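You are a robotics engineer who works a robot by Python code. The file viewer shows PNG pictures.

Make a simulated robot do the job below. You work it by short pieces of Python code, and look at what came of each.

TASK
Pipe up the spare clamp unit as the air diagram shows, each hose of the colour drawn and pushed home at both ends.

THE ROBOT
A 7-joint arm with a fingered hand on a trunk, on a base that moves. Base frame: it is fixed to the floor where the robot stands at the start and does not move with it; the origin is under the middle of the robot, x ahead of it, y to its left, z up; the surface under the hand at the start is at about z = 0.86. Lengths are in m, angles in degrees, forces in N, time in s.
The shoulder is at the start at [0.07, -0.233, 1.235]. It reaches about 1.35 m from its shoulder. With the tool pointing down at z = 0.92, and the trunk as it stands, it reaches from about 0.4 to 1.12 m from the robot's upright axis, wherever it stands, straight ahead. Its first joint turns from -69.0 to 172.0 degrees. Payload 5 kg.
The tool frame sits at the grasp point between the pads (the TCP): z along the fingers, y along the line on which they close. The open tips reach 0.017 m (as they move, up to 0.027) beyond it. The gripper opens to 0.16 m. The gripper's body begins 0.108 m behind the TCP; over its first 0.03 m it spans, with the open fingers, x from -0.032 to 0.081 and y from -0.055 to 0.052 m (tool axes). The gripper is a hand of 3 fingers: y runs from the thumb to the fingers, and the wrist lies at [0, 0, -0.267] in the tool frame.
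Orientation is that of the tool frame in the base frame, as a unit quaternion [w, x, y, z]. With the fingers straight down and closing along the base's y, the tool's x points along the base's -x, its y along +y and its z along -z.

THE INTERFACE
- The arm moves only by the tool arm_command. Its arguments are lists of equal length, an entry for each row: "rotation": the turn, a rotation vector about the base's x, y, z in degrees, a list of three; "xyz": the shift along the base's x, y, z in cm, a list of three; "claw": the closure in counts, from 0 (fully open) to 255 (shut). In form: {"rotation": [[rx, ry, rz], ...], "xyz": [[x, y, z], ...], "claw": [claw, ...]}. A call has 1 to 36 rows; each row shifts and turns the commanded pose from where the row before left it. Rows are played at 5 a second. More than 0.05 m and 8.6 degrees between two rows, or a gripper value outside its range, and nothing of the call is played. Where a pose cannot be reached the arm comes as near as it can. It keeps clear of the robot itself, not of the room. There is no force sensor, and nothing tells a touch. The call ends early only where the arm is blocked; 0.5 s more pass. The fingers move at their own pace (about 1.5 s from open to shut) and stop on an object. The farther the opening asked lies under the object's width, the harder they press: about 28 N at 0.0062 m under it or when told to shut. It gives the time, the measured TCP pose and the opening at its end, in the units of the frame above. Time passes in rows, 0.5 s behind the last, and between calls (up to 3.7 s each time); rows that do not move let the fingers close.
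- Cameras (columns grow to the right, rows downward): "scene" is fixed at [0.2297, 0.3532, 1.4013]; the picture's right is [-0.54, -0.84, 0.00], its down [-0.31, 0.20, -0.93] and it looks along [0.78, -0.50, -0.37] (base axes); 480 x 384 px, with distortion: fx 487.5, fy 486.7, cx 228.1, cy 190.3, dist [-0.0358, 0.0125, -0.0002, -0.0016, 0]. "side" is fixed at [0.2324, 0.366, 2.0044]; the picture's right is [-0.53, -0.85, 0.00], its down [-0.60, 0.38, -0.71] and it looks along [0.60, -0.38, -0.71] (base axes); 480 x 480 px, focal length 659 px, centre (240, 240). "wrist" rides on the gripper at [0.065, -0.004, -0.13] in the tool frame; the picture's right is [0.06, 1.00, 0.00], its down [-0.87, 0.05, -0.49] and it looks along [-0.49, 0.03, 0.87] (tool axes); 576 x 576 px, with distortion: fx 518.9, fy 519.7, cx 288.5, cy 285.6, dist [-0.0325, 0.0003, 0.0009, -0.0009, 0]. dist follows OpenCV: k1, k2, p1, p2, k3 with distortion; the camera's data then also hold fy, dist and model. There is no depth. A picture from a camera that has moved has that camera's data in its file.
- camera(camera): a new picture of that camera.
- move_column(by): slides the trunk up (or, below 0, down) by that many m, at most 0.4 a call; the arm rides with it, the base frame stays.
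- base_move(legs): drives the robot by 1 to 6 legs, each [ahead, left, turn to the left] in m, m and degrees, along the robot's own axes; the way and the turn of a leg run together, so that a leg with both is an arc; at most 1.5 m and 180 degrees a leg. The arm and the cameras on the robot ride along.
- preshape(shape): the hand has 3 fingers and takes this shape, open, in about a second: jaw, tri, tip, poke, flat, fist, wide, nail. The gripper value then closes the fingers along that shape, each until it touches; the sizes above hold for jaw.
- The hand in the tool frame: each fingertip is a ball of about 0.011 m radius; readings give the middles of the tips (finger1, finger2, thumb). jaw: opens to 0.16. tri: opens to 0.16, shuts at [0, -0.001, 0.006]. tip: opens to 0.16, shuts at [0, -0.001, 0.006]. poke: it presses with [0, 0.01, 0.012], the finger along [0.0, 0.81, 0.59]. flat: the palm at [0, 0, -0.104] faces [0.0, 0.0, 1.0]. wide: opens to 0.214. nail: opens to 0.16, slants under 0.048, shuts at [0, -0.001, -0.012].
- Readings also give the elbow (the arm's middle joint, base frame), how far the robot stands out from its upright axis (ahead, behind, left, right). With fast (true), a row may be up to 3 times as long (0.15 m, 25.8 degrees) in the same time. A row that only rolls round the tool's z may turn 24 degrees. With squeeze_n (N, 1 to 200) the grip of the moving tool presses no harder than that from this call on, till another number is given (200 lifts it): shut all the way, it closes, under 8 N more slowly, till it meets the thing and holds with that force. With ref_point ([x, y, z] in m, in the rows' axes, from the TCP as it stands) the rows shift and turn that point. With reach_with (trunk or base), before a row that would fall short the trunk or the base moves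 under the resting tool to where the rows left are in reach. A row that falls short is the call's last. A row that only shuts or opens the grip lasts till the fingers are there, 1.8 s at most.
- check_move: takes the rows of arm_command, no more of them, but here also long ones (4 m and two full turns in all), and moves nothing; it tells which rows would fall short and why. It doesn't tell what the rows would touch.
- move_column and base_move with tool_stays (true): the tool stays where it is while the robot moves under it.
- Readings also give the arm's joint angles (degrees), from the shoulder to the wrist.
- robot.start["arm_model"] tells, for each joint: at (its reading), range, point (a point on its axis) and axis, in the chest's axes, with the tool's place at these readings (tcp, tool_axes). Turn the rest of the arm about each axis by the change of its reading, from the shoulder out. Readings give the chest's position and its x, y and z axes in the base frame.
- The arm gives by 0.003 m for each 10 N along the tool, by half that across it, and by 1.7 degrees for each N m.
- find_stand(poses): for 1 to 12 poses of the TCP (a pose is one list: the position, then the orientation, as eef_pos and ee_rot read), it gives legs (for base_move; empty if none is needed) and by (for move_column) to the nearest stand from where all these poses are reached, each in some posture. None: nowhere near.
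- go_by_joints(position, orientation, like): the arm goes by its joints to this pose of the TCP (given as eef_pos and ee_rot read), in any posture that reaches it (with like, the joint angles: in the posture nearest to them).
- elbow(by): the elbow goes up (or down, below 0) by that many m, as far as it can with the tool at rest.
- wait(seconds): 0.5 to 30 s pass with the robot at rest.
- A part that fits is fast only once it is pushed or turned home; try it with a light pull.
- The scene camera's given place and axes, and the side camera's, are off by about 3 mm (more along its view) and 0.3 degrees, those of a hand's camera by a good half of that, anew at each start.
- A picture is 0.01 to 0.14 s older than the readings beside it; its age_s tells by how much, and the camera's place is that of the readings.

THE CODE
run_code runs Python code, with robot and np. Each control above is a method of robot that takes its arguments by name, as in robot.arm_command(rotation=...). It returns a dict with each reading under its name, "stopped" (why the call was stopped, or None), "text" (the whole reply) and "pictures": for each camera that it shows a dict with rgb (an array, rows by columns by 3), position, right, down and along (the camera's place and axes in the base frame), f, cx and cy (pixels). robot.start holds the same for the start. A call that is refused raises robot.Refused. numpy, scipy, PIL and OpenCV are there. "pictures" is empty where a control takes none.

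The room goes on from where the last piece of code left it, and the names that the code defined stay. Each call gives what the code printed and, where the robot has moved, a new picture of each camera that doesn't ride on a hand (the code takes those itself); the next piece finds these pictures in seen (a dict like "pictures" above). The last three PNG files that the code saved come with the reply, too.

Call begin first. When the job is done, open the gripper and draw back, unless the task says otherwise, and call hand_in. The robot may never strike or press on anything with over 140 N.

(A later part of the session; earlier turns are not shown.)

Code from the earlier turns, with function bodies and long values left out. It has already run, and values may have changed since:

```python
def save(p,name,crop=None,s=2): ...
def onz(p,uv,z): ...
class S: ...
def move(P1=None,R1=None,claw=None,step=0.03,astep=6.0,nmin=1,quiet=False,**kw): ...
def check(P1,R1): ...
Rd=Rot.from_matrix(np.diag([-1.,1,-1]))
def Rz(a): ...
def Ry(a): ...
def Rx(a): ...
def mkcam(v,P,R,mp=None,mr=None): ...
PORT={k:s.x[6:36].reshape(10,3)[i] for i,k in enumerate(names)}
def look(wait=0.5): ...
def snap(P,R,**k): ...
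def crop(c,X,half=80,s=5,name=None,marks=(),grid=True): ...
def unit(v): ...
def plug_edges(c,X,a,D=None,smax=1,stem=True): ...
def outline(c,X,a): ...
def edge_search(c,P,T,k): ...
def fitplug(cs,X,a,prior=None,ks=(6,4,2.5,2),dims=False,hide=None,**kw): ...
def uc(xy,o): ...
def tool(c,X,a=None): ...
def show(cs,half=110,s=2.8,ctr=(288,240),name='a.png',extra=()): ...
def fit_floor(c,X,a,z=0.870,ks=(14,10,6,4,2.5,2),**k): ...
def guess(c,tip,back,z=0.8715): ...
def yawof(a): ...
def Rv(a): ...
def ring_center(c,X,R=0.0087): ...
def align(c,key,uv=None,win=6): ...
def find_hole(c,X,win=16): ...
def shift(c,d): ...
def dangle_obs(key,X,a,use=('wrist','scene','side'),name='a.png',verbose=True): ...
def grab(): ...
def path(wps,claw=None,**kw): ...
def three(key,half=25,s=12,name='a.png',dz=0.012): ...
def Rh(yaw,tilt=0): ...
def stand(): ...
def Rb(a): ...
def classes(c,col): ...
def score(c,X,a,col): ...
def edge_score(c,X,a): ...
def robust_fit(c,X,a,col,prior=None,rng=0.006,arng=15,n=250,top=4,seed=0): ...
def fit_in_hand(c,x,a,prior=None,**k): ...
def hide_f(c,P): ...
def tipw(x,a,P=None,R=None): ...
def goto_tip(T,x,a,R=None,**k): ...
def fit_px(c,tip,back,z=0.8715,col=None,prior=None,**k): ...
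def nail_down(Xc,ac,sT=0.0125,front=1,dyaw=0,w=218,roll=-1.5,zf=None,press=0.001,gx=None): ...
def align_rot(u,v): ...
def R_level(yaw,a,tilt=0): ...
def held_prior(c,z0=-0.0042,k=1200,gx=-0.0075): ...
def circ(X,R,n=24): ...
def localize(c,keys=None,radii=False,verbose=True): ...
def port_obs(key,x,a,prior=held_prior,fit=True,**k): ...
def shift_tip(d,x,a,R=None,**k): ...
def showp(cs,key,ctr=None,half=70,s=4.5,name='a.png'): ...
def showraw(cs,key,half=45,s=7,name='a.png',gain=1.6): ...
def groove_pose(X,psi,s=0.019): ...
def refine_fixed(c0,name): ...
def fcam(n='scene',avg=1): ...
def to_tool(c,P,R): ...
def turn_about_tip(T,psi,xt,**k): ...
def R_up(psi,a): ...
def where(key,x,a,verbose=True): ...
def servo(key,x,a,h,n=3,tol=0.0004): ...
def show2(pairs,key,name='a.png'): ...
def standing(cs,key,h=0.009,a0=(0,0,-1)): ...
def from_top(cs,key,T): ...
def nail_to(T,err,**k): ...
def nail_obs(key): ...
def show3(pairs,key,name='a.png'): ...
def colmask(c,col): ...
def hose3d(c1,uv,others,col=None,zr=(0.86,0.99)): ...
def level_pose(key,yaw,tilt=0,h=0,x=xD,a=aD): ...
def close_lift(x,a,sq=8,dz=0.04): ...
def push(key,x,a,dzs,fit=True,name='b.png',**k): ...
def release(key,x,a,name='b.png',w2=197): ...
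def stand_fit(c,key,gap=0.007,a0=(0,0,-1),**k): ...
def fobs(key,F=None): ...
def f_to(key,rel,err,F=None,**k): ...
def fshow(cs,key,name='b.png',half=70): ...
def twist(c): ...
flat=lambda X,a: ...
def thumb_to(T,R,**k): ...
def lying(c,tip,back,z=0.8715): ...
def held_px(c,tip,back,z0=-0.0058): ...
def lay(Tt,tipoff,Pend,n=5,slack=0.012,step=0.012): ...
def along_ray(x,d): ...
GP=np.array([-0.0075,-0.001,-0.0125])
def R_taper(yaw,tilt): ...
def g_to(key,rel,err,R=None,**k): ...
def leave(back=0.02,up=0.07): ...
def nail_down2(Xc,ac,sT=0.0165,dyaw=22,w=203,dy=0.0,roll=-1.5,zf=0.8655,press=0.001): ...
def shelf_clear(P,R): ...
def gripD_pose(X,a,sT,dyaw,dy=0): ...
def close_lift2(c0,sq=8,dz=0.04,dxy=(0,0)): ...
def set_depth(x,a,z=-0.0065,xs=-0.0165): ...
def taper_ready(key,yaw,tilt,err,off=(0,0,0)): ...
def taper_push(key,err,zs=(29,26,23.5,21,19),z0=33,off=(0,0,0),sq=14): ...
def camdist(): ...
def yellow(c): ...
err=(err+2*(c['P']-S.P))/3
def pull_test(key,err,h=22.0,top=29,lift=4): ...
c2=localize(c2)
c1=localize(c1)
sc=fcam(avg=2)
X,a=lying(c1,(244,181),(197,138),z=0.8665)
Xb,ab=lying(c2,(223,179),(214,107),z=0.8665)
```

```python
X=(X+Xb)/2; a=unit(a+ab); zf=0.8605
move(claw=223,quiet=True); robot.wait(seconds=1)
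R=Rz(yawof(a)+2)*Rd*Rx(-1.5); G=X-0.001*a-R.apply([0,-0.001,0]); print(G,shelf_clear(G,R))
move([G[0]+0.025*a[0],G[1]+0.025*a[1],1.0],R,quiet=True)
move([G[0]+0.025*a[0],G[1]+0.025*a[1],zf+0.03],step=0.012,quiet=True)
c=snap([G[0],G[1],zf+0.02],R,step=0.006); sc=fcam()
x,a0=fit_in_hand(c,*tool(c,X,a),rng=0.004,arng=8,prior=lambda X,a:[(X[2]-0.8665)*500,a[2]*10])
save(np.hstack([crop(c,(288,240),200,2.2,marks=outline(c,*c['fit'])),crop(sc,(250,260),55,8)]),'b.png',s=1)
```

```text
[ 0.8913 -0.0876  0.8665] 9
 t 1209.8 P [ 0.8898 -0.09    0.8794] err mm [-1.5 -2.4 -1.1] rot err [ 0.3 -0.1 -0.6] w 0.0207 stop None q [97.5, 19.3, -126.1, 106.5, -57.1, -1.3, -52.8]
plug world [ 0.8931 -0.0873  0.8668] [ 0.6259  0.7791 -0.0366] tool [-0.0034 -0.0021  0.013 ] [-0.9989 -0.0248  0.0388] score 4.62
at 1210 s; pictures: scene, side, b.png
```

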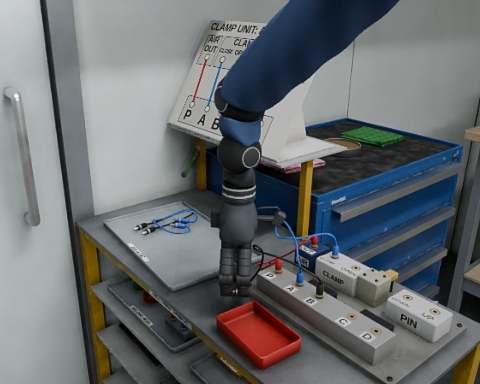

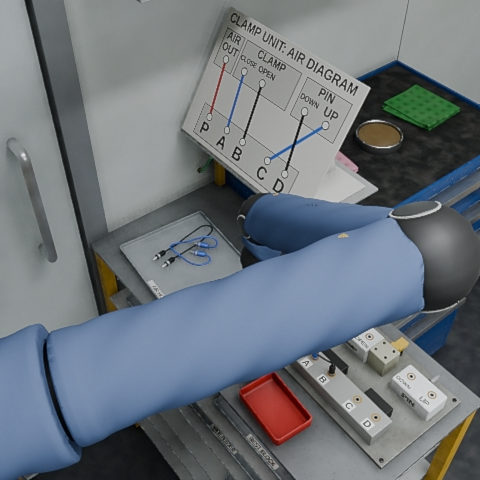

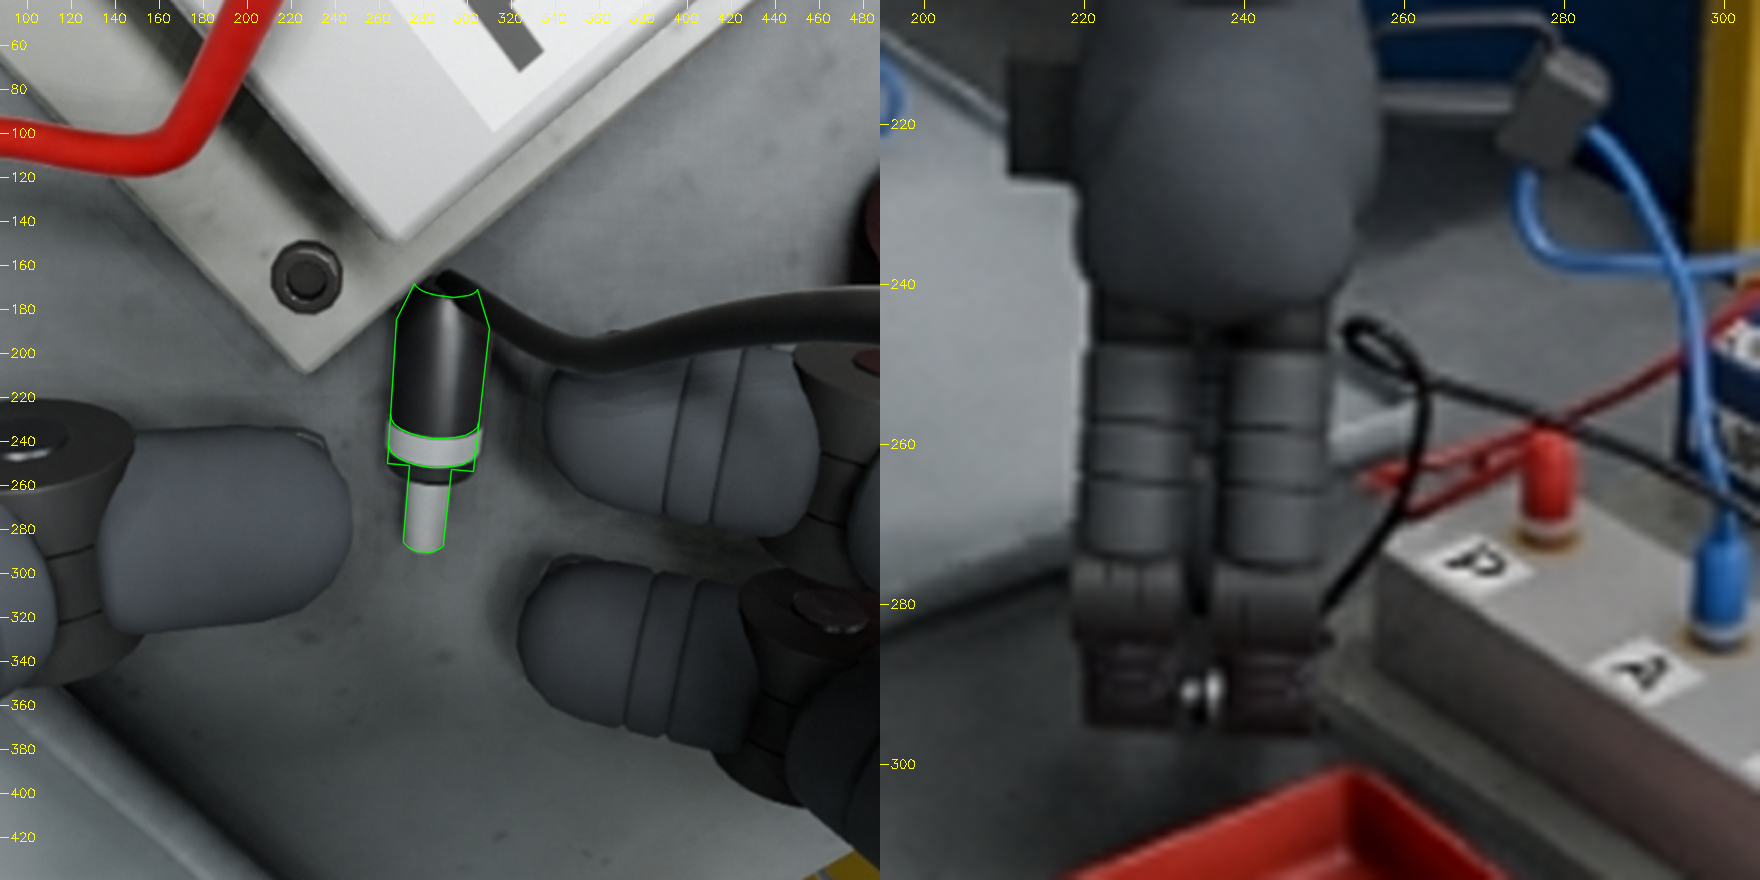

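```python
d=S.R.apply([x[0]+0.001,x[1]+0.001,0]); d[2]=0
move(S.P+d,quiet=True); c0=snap([S.P[0],S.P[1],0.8595],S.R,step=0.005)
move(claw=255,squeeze_n=7,quiet=True); c1=look(2.0); print(c1['tips'].ravel())
c2=snap(S.P+[0.002,0.004,0.006],S.R,step=0.003); print(c2['tips'].ravel())
show([c0,c1,c2],half=110,s=2.9,ctr=(280,260),name='b.png')
```

```text
t 1212.3 P [ 0.8907 -0.0874  0.8586] err mm [-2.9 -1.1 -0.9] rot err [ 0.3 -0.1 -0.6] w 0.0211 stop None q [95.3, 19.5, -125.3, 105.5, -57.7, -2.8, -53.6]
[ 0.0145  0.0136 -0.0124 -0.0155  0.0106 -0.0118  0.0005 -0.0162 -0.0139]
 t 1216.7 P [ 0.8927 -0.0836  0.8636] err mm [-2.9 -1.3 -1.9] rot err [ 0.3 -0.1 -0.6] w 0.0052 stop None q [95.6, 19.5, -125.0, 106.3, -58.0, -2.8, -52.9]
[ 0.015   0.0131 -0.0112 -0.0155  0.0106 -0.0118  0.0005 -0.0162 -0.0139]
at 1217 s; pictures: scene, side, b.png
```

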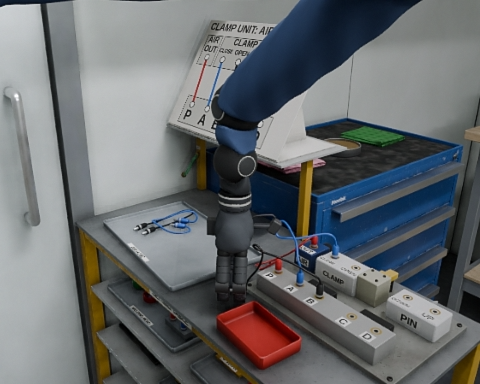

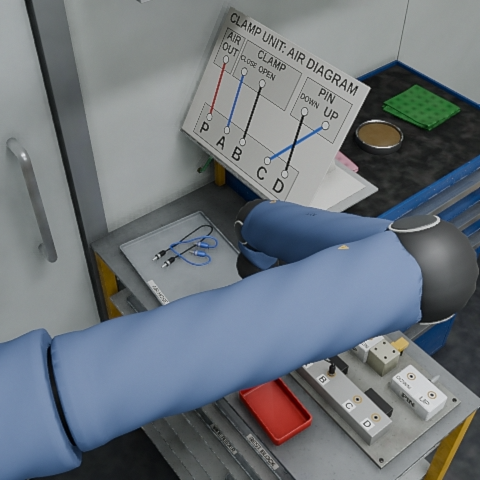

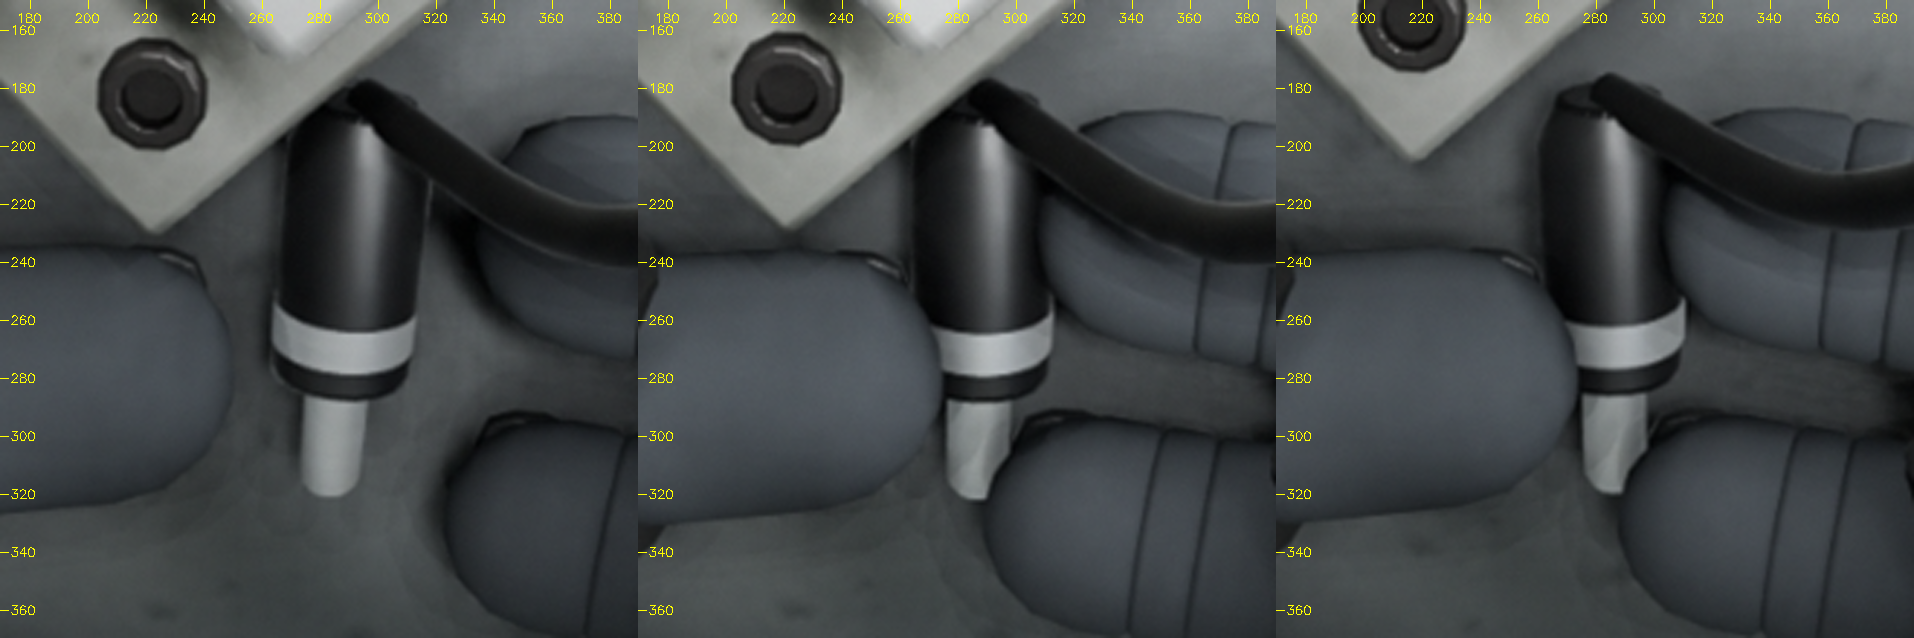

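```python
ims=[]
move([0.905,-0.068,0.875],step=0.006,quiet=True)
move([0.935,-0.06,0.89],Rz(30)*Rd*Rx(-1.5),step=0.006,quiet=True); ims.append(crop(fcam(),(265,265),60,4))
move([0.965,-0.07,0.89],Rz(20)*Rd*Rx(-1.5),step=0.005,quiet=True); ims.append(crop(fcam(),(265,265),60,4))
move([0.985,-0.075,0.89],step=0.004,quiet=True); ims.append(crop(fcam(),(265,265),60,4)); c=look()
ims.append(crop(c,(288,200),200,1.2))
save(np.hstack(ims),'b.png',s=1)
```

```text
at 1224 s; pictures: scene, side, b.png
```

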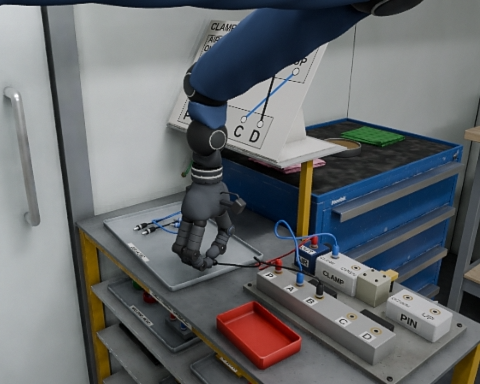

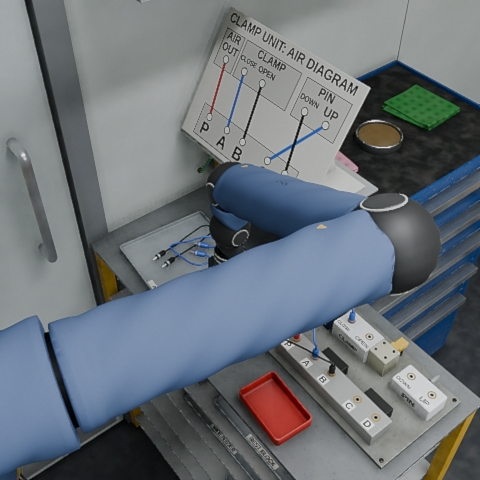

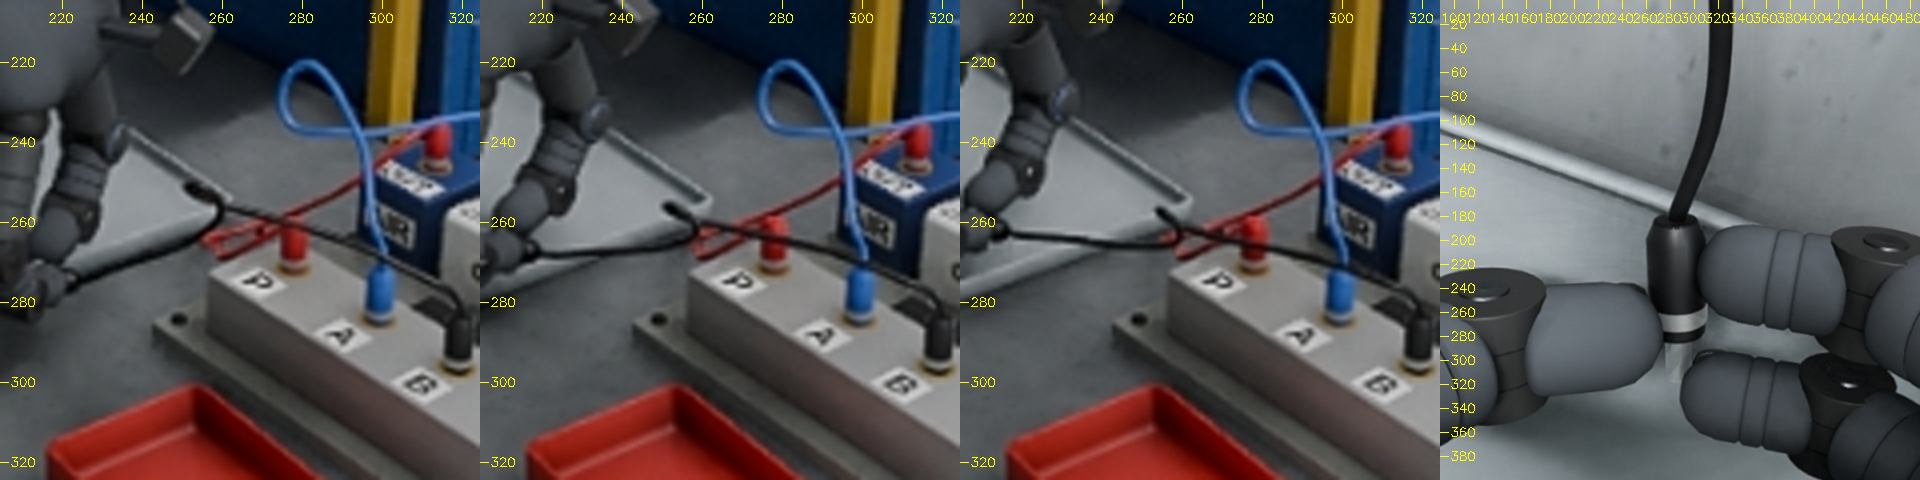

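```python
ims=[]
for i in range(3):
    move(S.P+[0.009,0.0,0],step=0.003,quiet=True); c=look(); ims.append(crop(fcam(avg=2),(262,262),30,8)); print(np.round((c['P']-S.P)*1e3,1),c['tips'].ravel())
ims.append(crop(c,(288,230),100,2.4))
save(np.hstack(ims),'b.png',s=1)
```

```text
[-2.2 -1.  -0.5] [ 0.015   0.0131 -0.0112 -0.0155  0.0106 -0.0118  0.0005 -0.0162 -0.0139]
[-1.2 -0.4 -0.7] [ 0.0147  0.012  -0.0116 -0.0155  0.0106 -0.0118  0.0002 -0.0146 -0.0141]
[-2.2 -0.5 -0.6] [ 0.0147  0.012  -0.0116 -0.0149  0.0101 -0.0126  0.0002 -0.0146 -0.0141]
at 1228 s; pictures: scene, side, b.png
```

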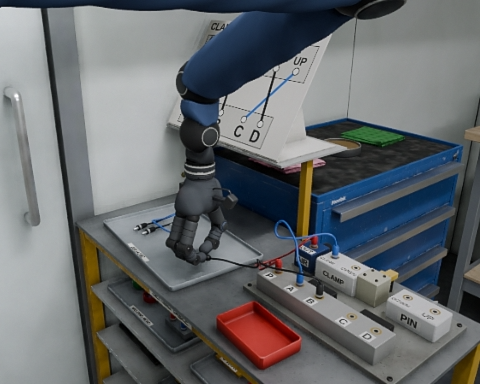

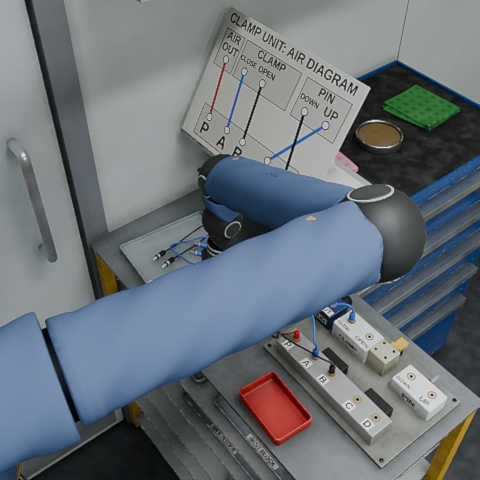

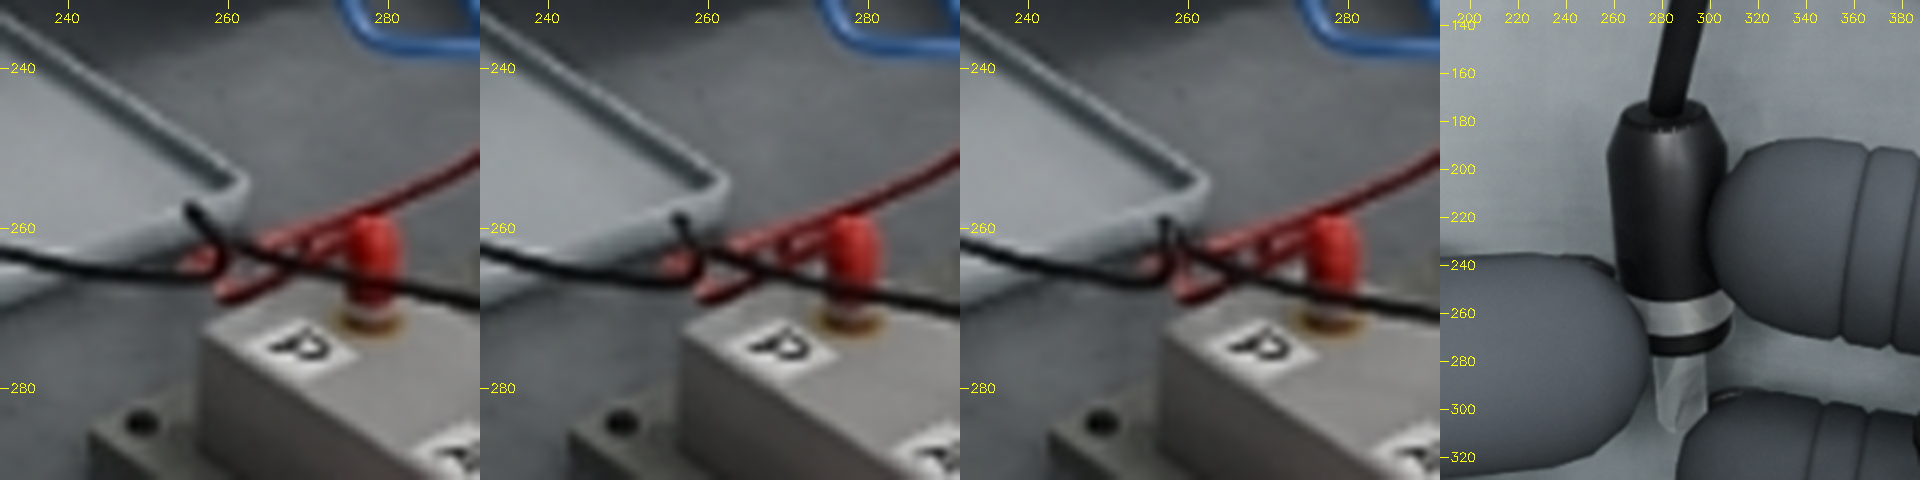

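```python
ims=[]
move(S.P+[0,0,-0.015],step=0.004,quiet=True,squeeze_n=10)
for i in range(3):
    move(S.P+[0.008,0.0,-0.001],step=0.003,quiet=True); c=look(); ims.append(crop(fcam(avg=2),(262,262),30,8)); print(np.round((c['P']-S.P)*1e3,1),c['tips'].ravel())
    if c['tips'][2][1]>-0.012: break
ims.append(crop(c,(288,230),100,2.4))
save(np.hstack(ims),'b.png',s=1); print(S.P)
```

```text
[-2.3 -0.9 -0.9] [ 0.0148  0.0119 -0.011  -0.0149  0.0101 -0.0126 -0.0006 -0.0152 -0.0133]
[-2.1 -0.6  0.2] [ 0.0148  0.0119 -0.011  -0.0149  0.0101 -0.0126 -0.0006 -0.0152 -0.0133]
[-2.1 -0.3 -0.2] [ 0.0148  0.0119 -0.011  -0.0149  0.0101 -0.0126 -0.0006 -0.0152 -0.0133]
[ 1.036 -0.075  0.872]
at 1234 s; pictures: scene, side, b.png
```

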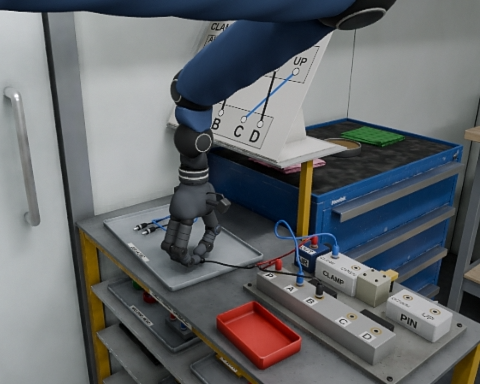

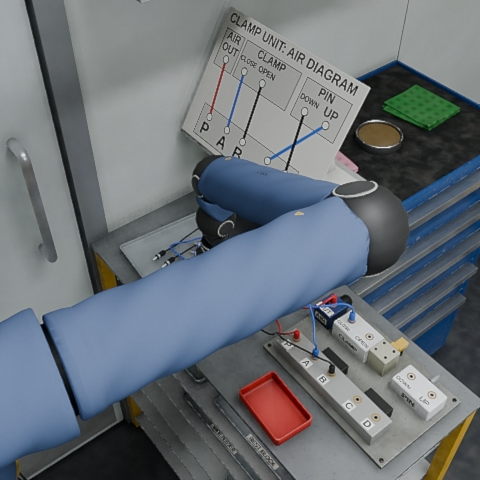

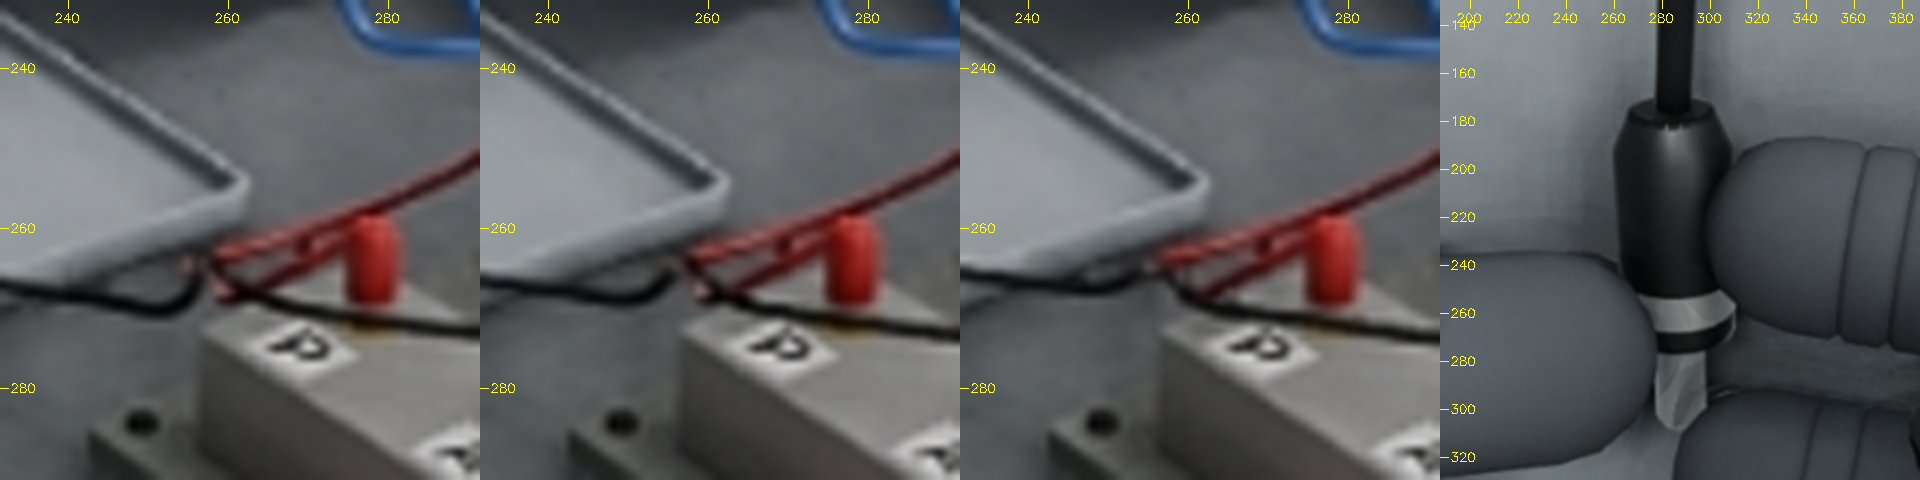

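```python
move([1.046,-0.090,0.872],Rz(10)*Rd*Rx(-1.5),step=0.003,astep=2,quiet=True); c0=look(2.0); s0=fcam()
move([1.045,-0.090,0.8655],step=0.002,quiet=True)
move(claw=205,quiet=True); c1=look(1.5)
c2=snap(S.P+[-0.01,0,0.03],S.R,step=0.008,quiet=True); sc=fcam()
save(np.hstack([crop(c0,(288,200),160,1.5),crop(c1,(288,200),160,1.5),crop(c2,(288,200),160,1.5),crop(sc,(255,260),80,3)]),'b.png',s=1)
```

```text
at 1244 s; pictures: scene, side, b.png
```

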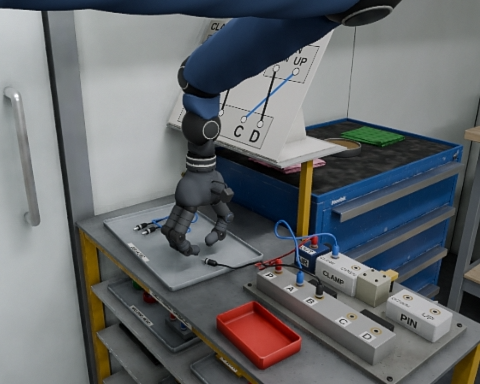

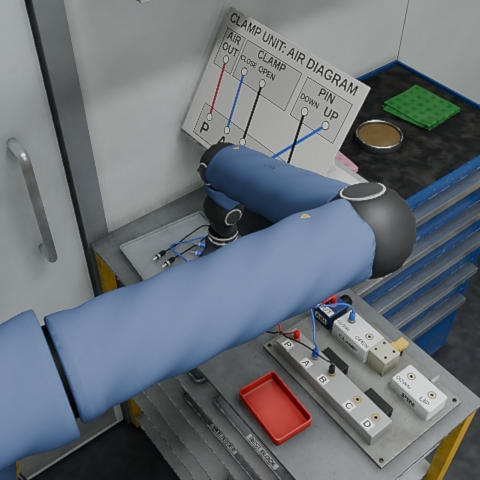

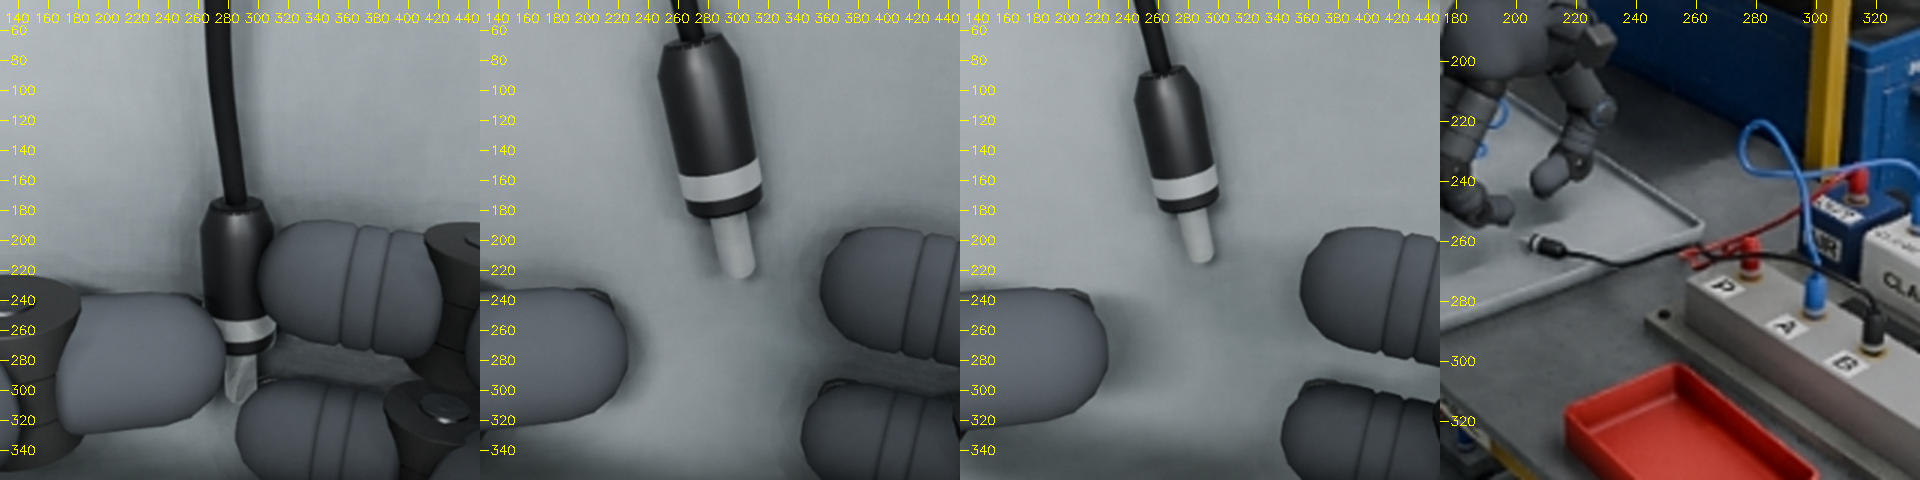

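```python
X,a=lying(c2,(289,216),(265,83)); print(X,a,X-0.026*a)
def nose_grip(X,a,zf=0.8655,w=218,st=0.003,sq=7):
    move(claw=w,quiet=True); robot.wait(seconds=0.7)
    R=Rz(yawof(a)+2)*Rd*Rx(-1.5); G=X-st*a-R.apply([0,-0.001,0]); assert shelf_clear(G,R)>0.006
    move([G[0],G[1],max(zf+0.03,min(S.P[2],zf+0.06))],R,quiet=True)
    c=snap([G[0],G[1],zf+0.018],R,step=0.008,quiet=True)
    x,a0=fit_in_hand(c,*tool(c,X,a),rng=0.004,arng=8,prior=lambda X,a:[(X[2]-zf-0.006)*500,a[2]*10])
    d=S.R.apply([x[0]+st,x[1]+0.001,0]); d[2]=0; print('corr',d); assert np.linalg.norm(d)<0.008
    move(S.P+d,quiet=True); c0=snap([S.P[0],S.P[1],zf-0.001],S.R,step=0.005,quiet=True)
    move(claw=255,squeeze_n=sq,quiet=True); c1=look(2.0); print(c1['tips'].ravel()); return c0,c1
c0,c1=nose_grip(X,a)
Bk=S.P+S.R.apply([0.023,0,0]); Bk[2]=0.868; print(Bk)
R=Rz(-25)*Rd*Rx(-1.5); Bn=Bk+[0.008,0,0]
move(S.P+[0,0,0.004],quiet=True)
for t in (0.33,0.66,1):
    Rt=Rz(yawof(a)+2+t*(-25-yawof(a)-2))*Rd*Rx(-1.5); move(Bk+t*(Bn-Bk)-Rt.apply([0.023,0,0]),Rt,step=0.003,astep=4,quiet=True)
move([S.P[0],S.P[1],0.8655],quiet=True); c2=look(1.0)
move(claw=205,quiet=True); robot.wait(seconds=1.2)
c3=snap(S.P+[0,0,0.03],Rz(0)*Rd,step=0.008,quiet=True)
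save(np.hstack([crop(v,(288,200),160,1.5) for v in (c0,c1,c2,c3)]),'b.png',s=1)
```

```text
plug [ 1.017  -0.097   0.8717] [ 0.9109  0.4068 -0.0691] yaw 24.1 score 4.92
[ 1.0172 -0.0969  0.8715] [0.9131 0.4078 0.    ] [ 0.9935 -0.1075  0.8715]
plug world [ 1.0163 -0.0973  0.8724] [ 0.9002  0.416  -0.1291] tool [-0.004  -0.0015  0.0105] [-0.9914 -0.019   0.1296] score 5.1
corr [ 0.0011 -0.0001  0.    ]
[ 0.0152  0.0116 -0.012  -0.0144  0.0116 -0.0121  0.     -0.0149 -0.014 ]
[ 0.9945 -0.1074  0.868 ]
at 1264 s; pictures: scene, side, b.png
```

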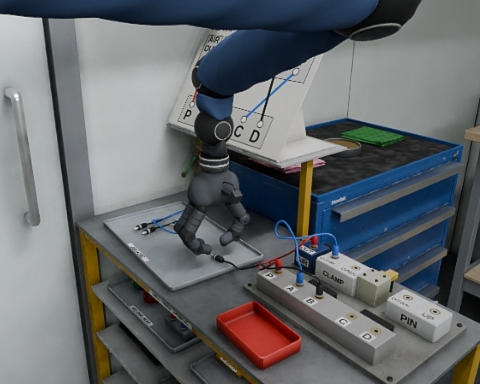

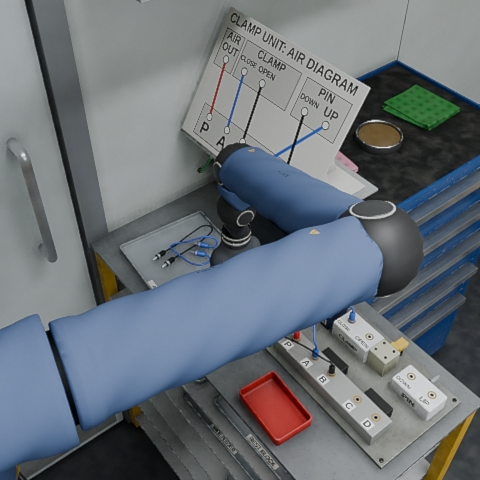

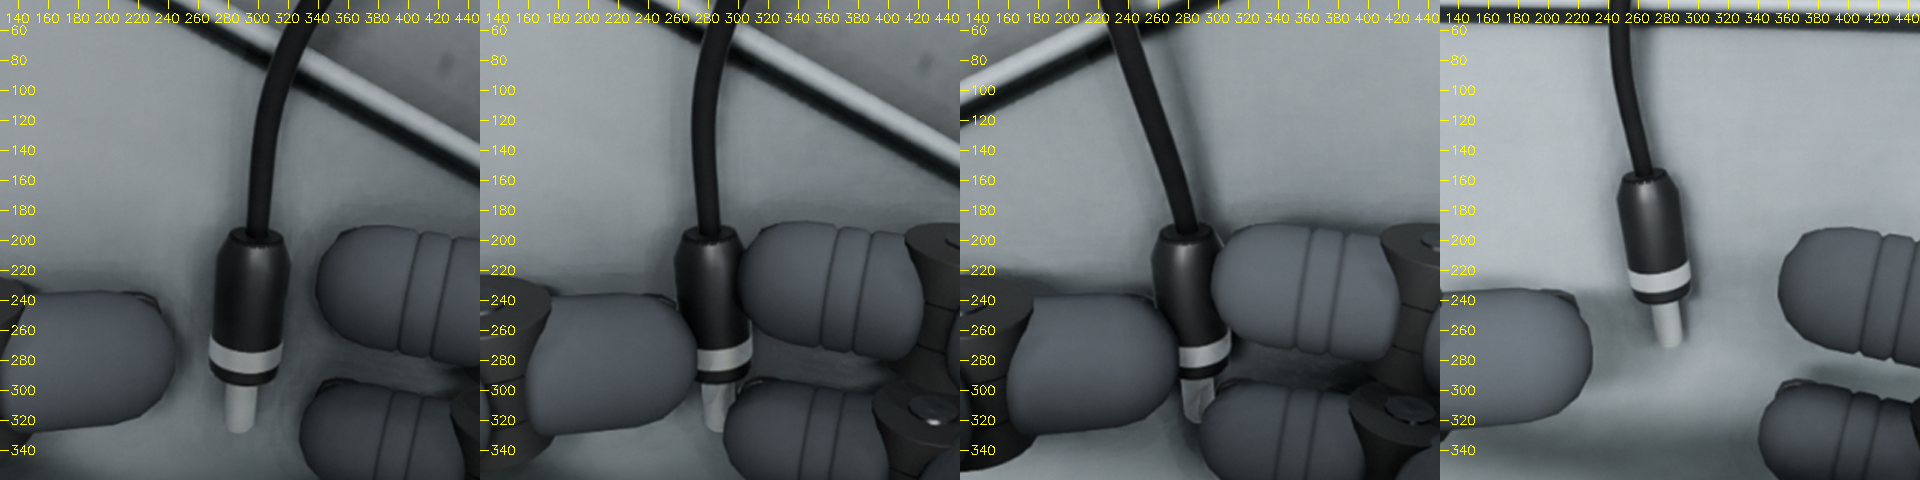

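```python
X,a=lying(c3,(282,271),(264,154)); print(X,a,'back',X-0.026*a)
print('rim inner',onz(c3,(330,52),0.874),onz(c3,(430,55),0.874))
for dyaw in (0,4,8):
    P_,R_=gripD_pose(X,a,0.016,dyaw); print(dyaw,'f1 ball',P_+R_.apply([0.015,0.021,0]),'knuckle',P_+R_.apply([0.015,0.045,0]))
```

```text
plug [ 1.023  -0.1216  0.8719] [ 0.9802  0.1746 -0.0938] yaw 10.1 score 4.99
[ 1.0236 -0.1216  0.8715] [0.9845 0.1754 0.    ] back [ 0.998  -0.1262  0.8715]
rim inner [ 0.9683 -0.1093  0.874 ] [ 0.9675 -0.0824  0.874 ]
0 f1 ball [ 0.9818 -0.1067  0.8715] knuckle [ 0.9776 -0.0831  0.8715]
4 f1 ball [ 0.9807 -0.1086  0.8715] knuckle [ 0.9748 -0.0853  0.8715]
8 f1 ball [ 0.9796 -0.1105  0.8715] knuckle [ 0.9722 -0.0877  0.8715]
at 1264 s; pictures: none, as the robot has not moved
```

```python
c0,x,a0=nail_down2(X,a,sT=0.0145,dyaw=0,w=219,dy=0.0)
```

```text
plug world [ 1.0234 -0.1227  0.8717] [ 0.981   0.1782 -0.0769] tool [-0.024  -0.0016  0.0109] [-0.9971  0.0079  0.0754] score 4.83
corr [ 0.0022 -0.0004  0.    ]
 t 1269.8 P [ 1.0014 -0.1252  0.8644] err mm [-2.5 -0.3 -0.1] rot err [ 0.2  0.1 -0.7] w 0.0233 stop None q [87.2, 12.2, -113.7, 91.7, -66.4, -2.0, -14.8]
plug world [ 1.0209 -0.123   0.8738] [ 0.9787  0.1811 -0.0965] tool [-0.0192 -0.0004 -0.0096] [-0.9953  0.0105  0.0961] score 4.97
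[ 0.0156  0.0214 -0.0122 -0.0148  0.0219 -0.0114  0.0003 -0.0225 -0.0143]
at 1270 s; pictures: scene, side, b.png
```

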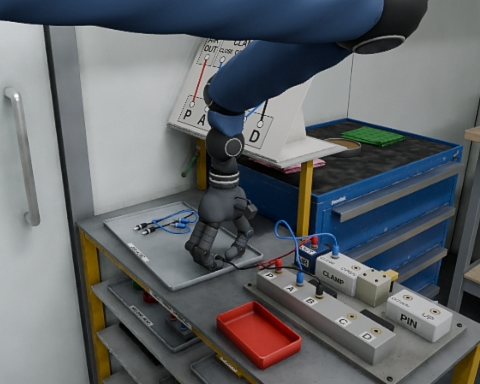

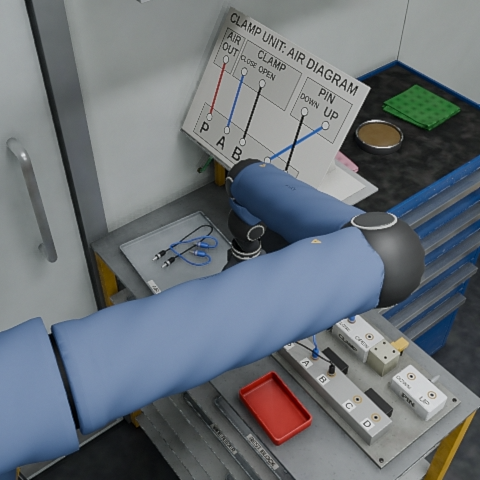

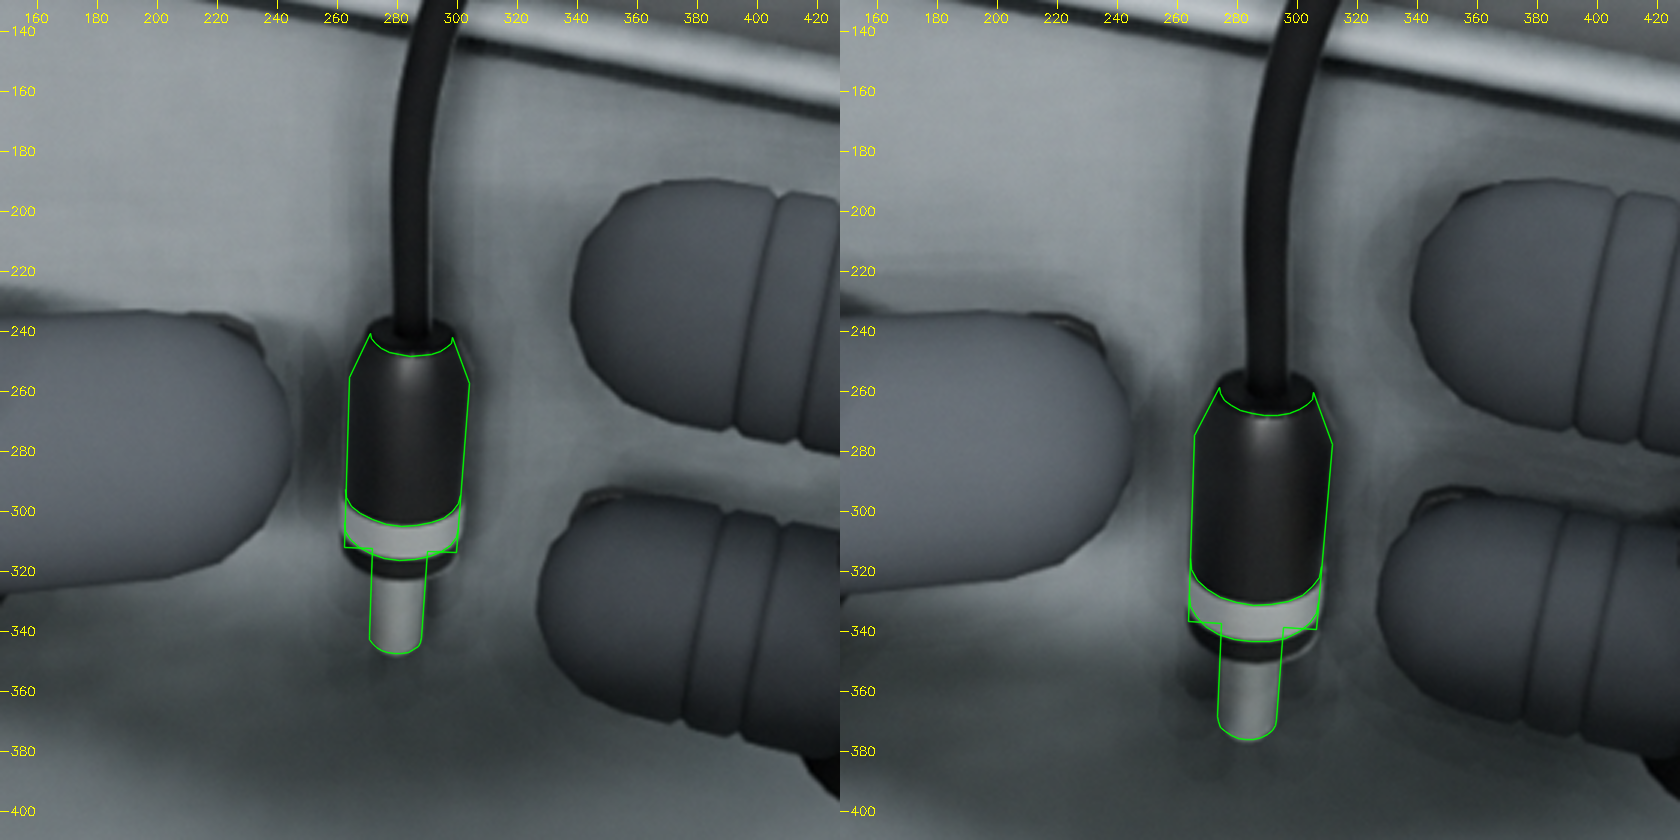

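```python
c0=snap(S.P+S.R.apply([0.0015,0,0])+[0,0,-0.0005],Rz(3)*S.R,step=0.002)
x,a=close_lift2(c0,dxy=(-0.02,0.0))
```

```text
t 1270.8 P [ 0.9996 -0.1254  0.8625] err mm [-2.8 -0.3 -1.5] rot err [ 0.2 -0.  -0.7] w 0.023 stop None q [87.4, 12.3, -114.1, 91.9, -66.0, -1.9, -17.7]
tips [ 0.0152  0.0056 -0.0118 -0.0147  0.0123 -0.0119 -0.0003 -0.016  -0.0136] 0.0025
tips [ 0.0152  0.0056 -0.0118 -0.0152  0.0113 -0.012  -0.0003 -0.016  -0.0136] 0.0023
plug world [ 1.004  -0.1245  0.9073] [ 0.9912  0.1198 -0.0558] tool [-0.0237 -0.0036 -0.0053] [-0.9933 -0.1036  0.0521] score 4.25
plug world [ 1.004  -0.1245  0.9073] [ 0.9912  0.1193 -0.0579] tool [-0.0237 -0.0036 -0.0052] [-0.9931 -0.1041  0.0541] score 4.25
plug world [ 1.004  -0.1245  0.9073] [ 0.9913  0.1191 -0.0563] tool [-0.0237 -0.0036 -0.0053] [-0.9932 -0.1043  0.0526] score 4.25
plug world [ 1.0042 -0.1266  0.9071] [ 0.9981 -0.0159 -0.0604] tool [-0.0235 -0.0056 -0.0051] [-0.97   -0.2374  0.0524] score 3.77
at 1278 s; pictures: scene, side, b.png
```

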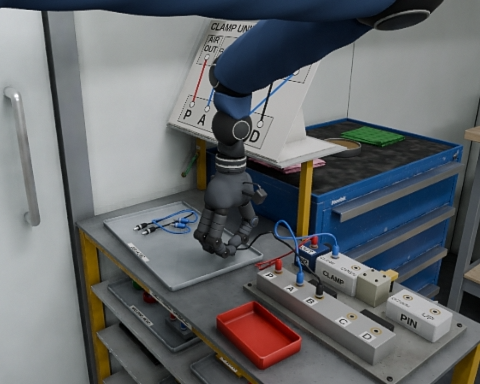

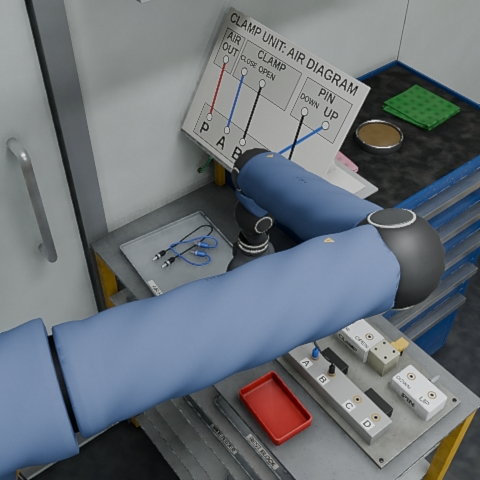

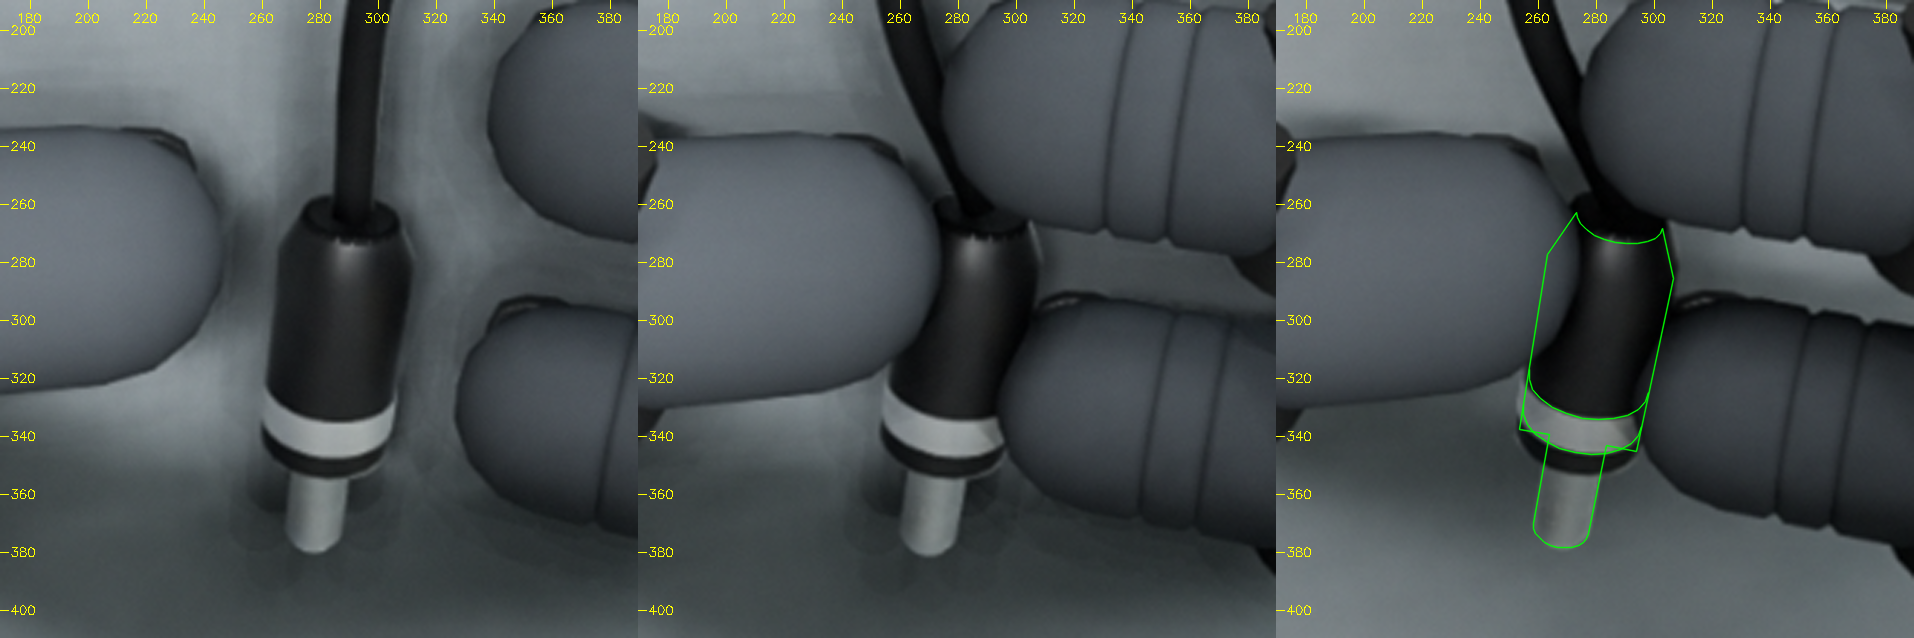

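```python
move([0.94,-0.09,0.96],step=0.012,quiet=True)
move([0.85,-0.07,1.03],Rz(-20)*Rd,step=0.015,quiet=True)
move([0.75,-0.12,1.06],Rz(-80)*Rd,step=0.015,quiet=True); sc=fcam()
move([0.73,-0.20,1.06],step=0.015,quiet=True)
Pl,Rl=level_pose('OPEN',-15,4,0.07,x,a); print(check(Pl+[-0.02,0.02,0.01],Rl))
move(Pl+[-0.02,0.02,0.01],Rl,step=0.02,astep=5); print(camdist())
move(Pl+[0.003,0.001,-0.02],step=0.008,quiet=True)
c,x,a,e=port_obs('OPEN',x,a,prior=lambda c:held_prior(c,-0.0066)); sd=fcam('side')
save(np.hstack([crop(sc,(300,240),80,4),crop(c,(288,350),200,1.6,marks=outline(c,*c['fit'])+[PORT['OPEN']]),crop(sd,(360,350),80,4)]),'b.png',s=1)
```

```text
every row is in reach
fingertips at the last pose, as now bent (base frame): [[0.747, -0.271, 1.046], [0.742, -0.279, 1.017], [0.748, -0.25, 1.029]]
 t 1291.3 P [ 0.7593 -0.2699  1.0298] err mm [-0.9 -0.9 -2.2] rot err [ 0.6  0.2 -0.1] w 0.002 stop None q [44.2, 57.7, -65.6, 92.6, -9.7, 36.6, 140.8]
(np.float64(0.182), array([0.2236, 0.2063, 1.2145]))
plug world [ 0.7755 -0.2856  0.978 ] [ 0.0228  0.0183 -0.9996] tool [-0.0226 -0.0041 -0.0054] [-0.9884 -0.1226  0.0891] score 4.39
localize ['CLOSE', 'OPEN'] d mm [-2.9 -1.  -1.4] rot [-0.02  0.06 -0.06] res 0.02 
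tip-hole mm [-0.9 -0.4 48.1] axis [ 0.0217  0.018  -0.9996]
at 1293 s; pictures: scene, side, b.png
```

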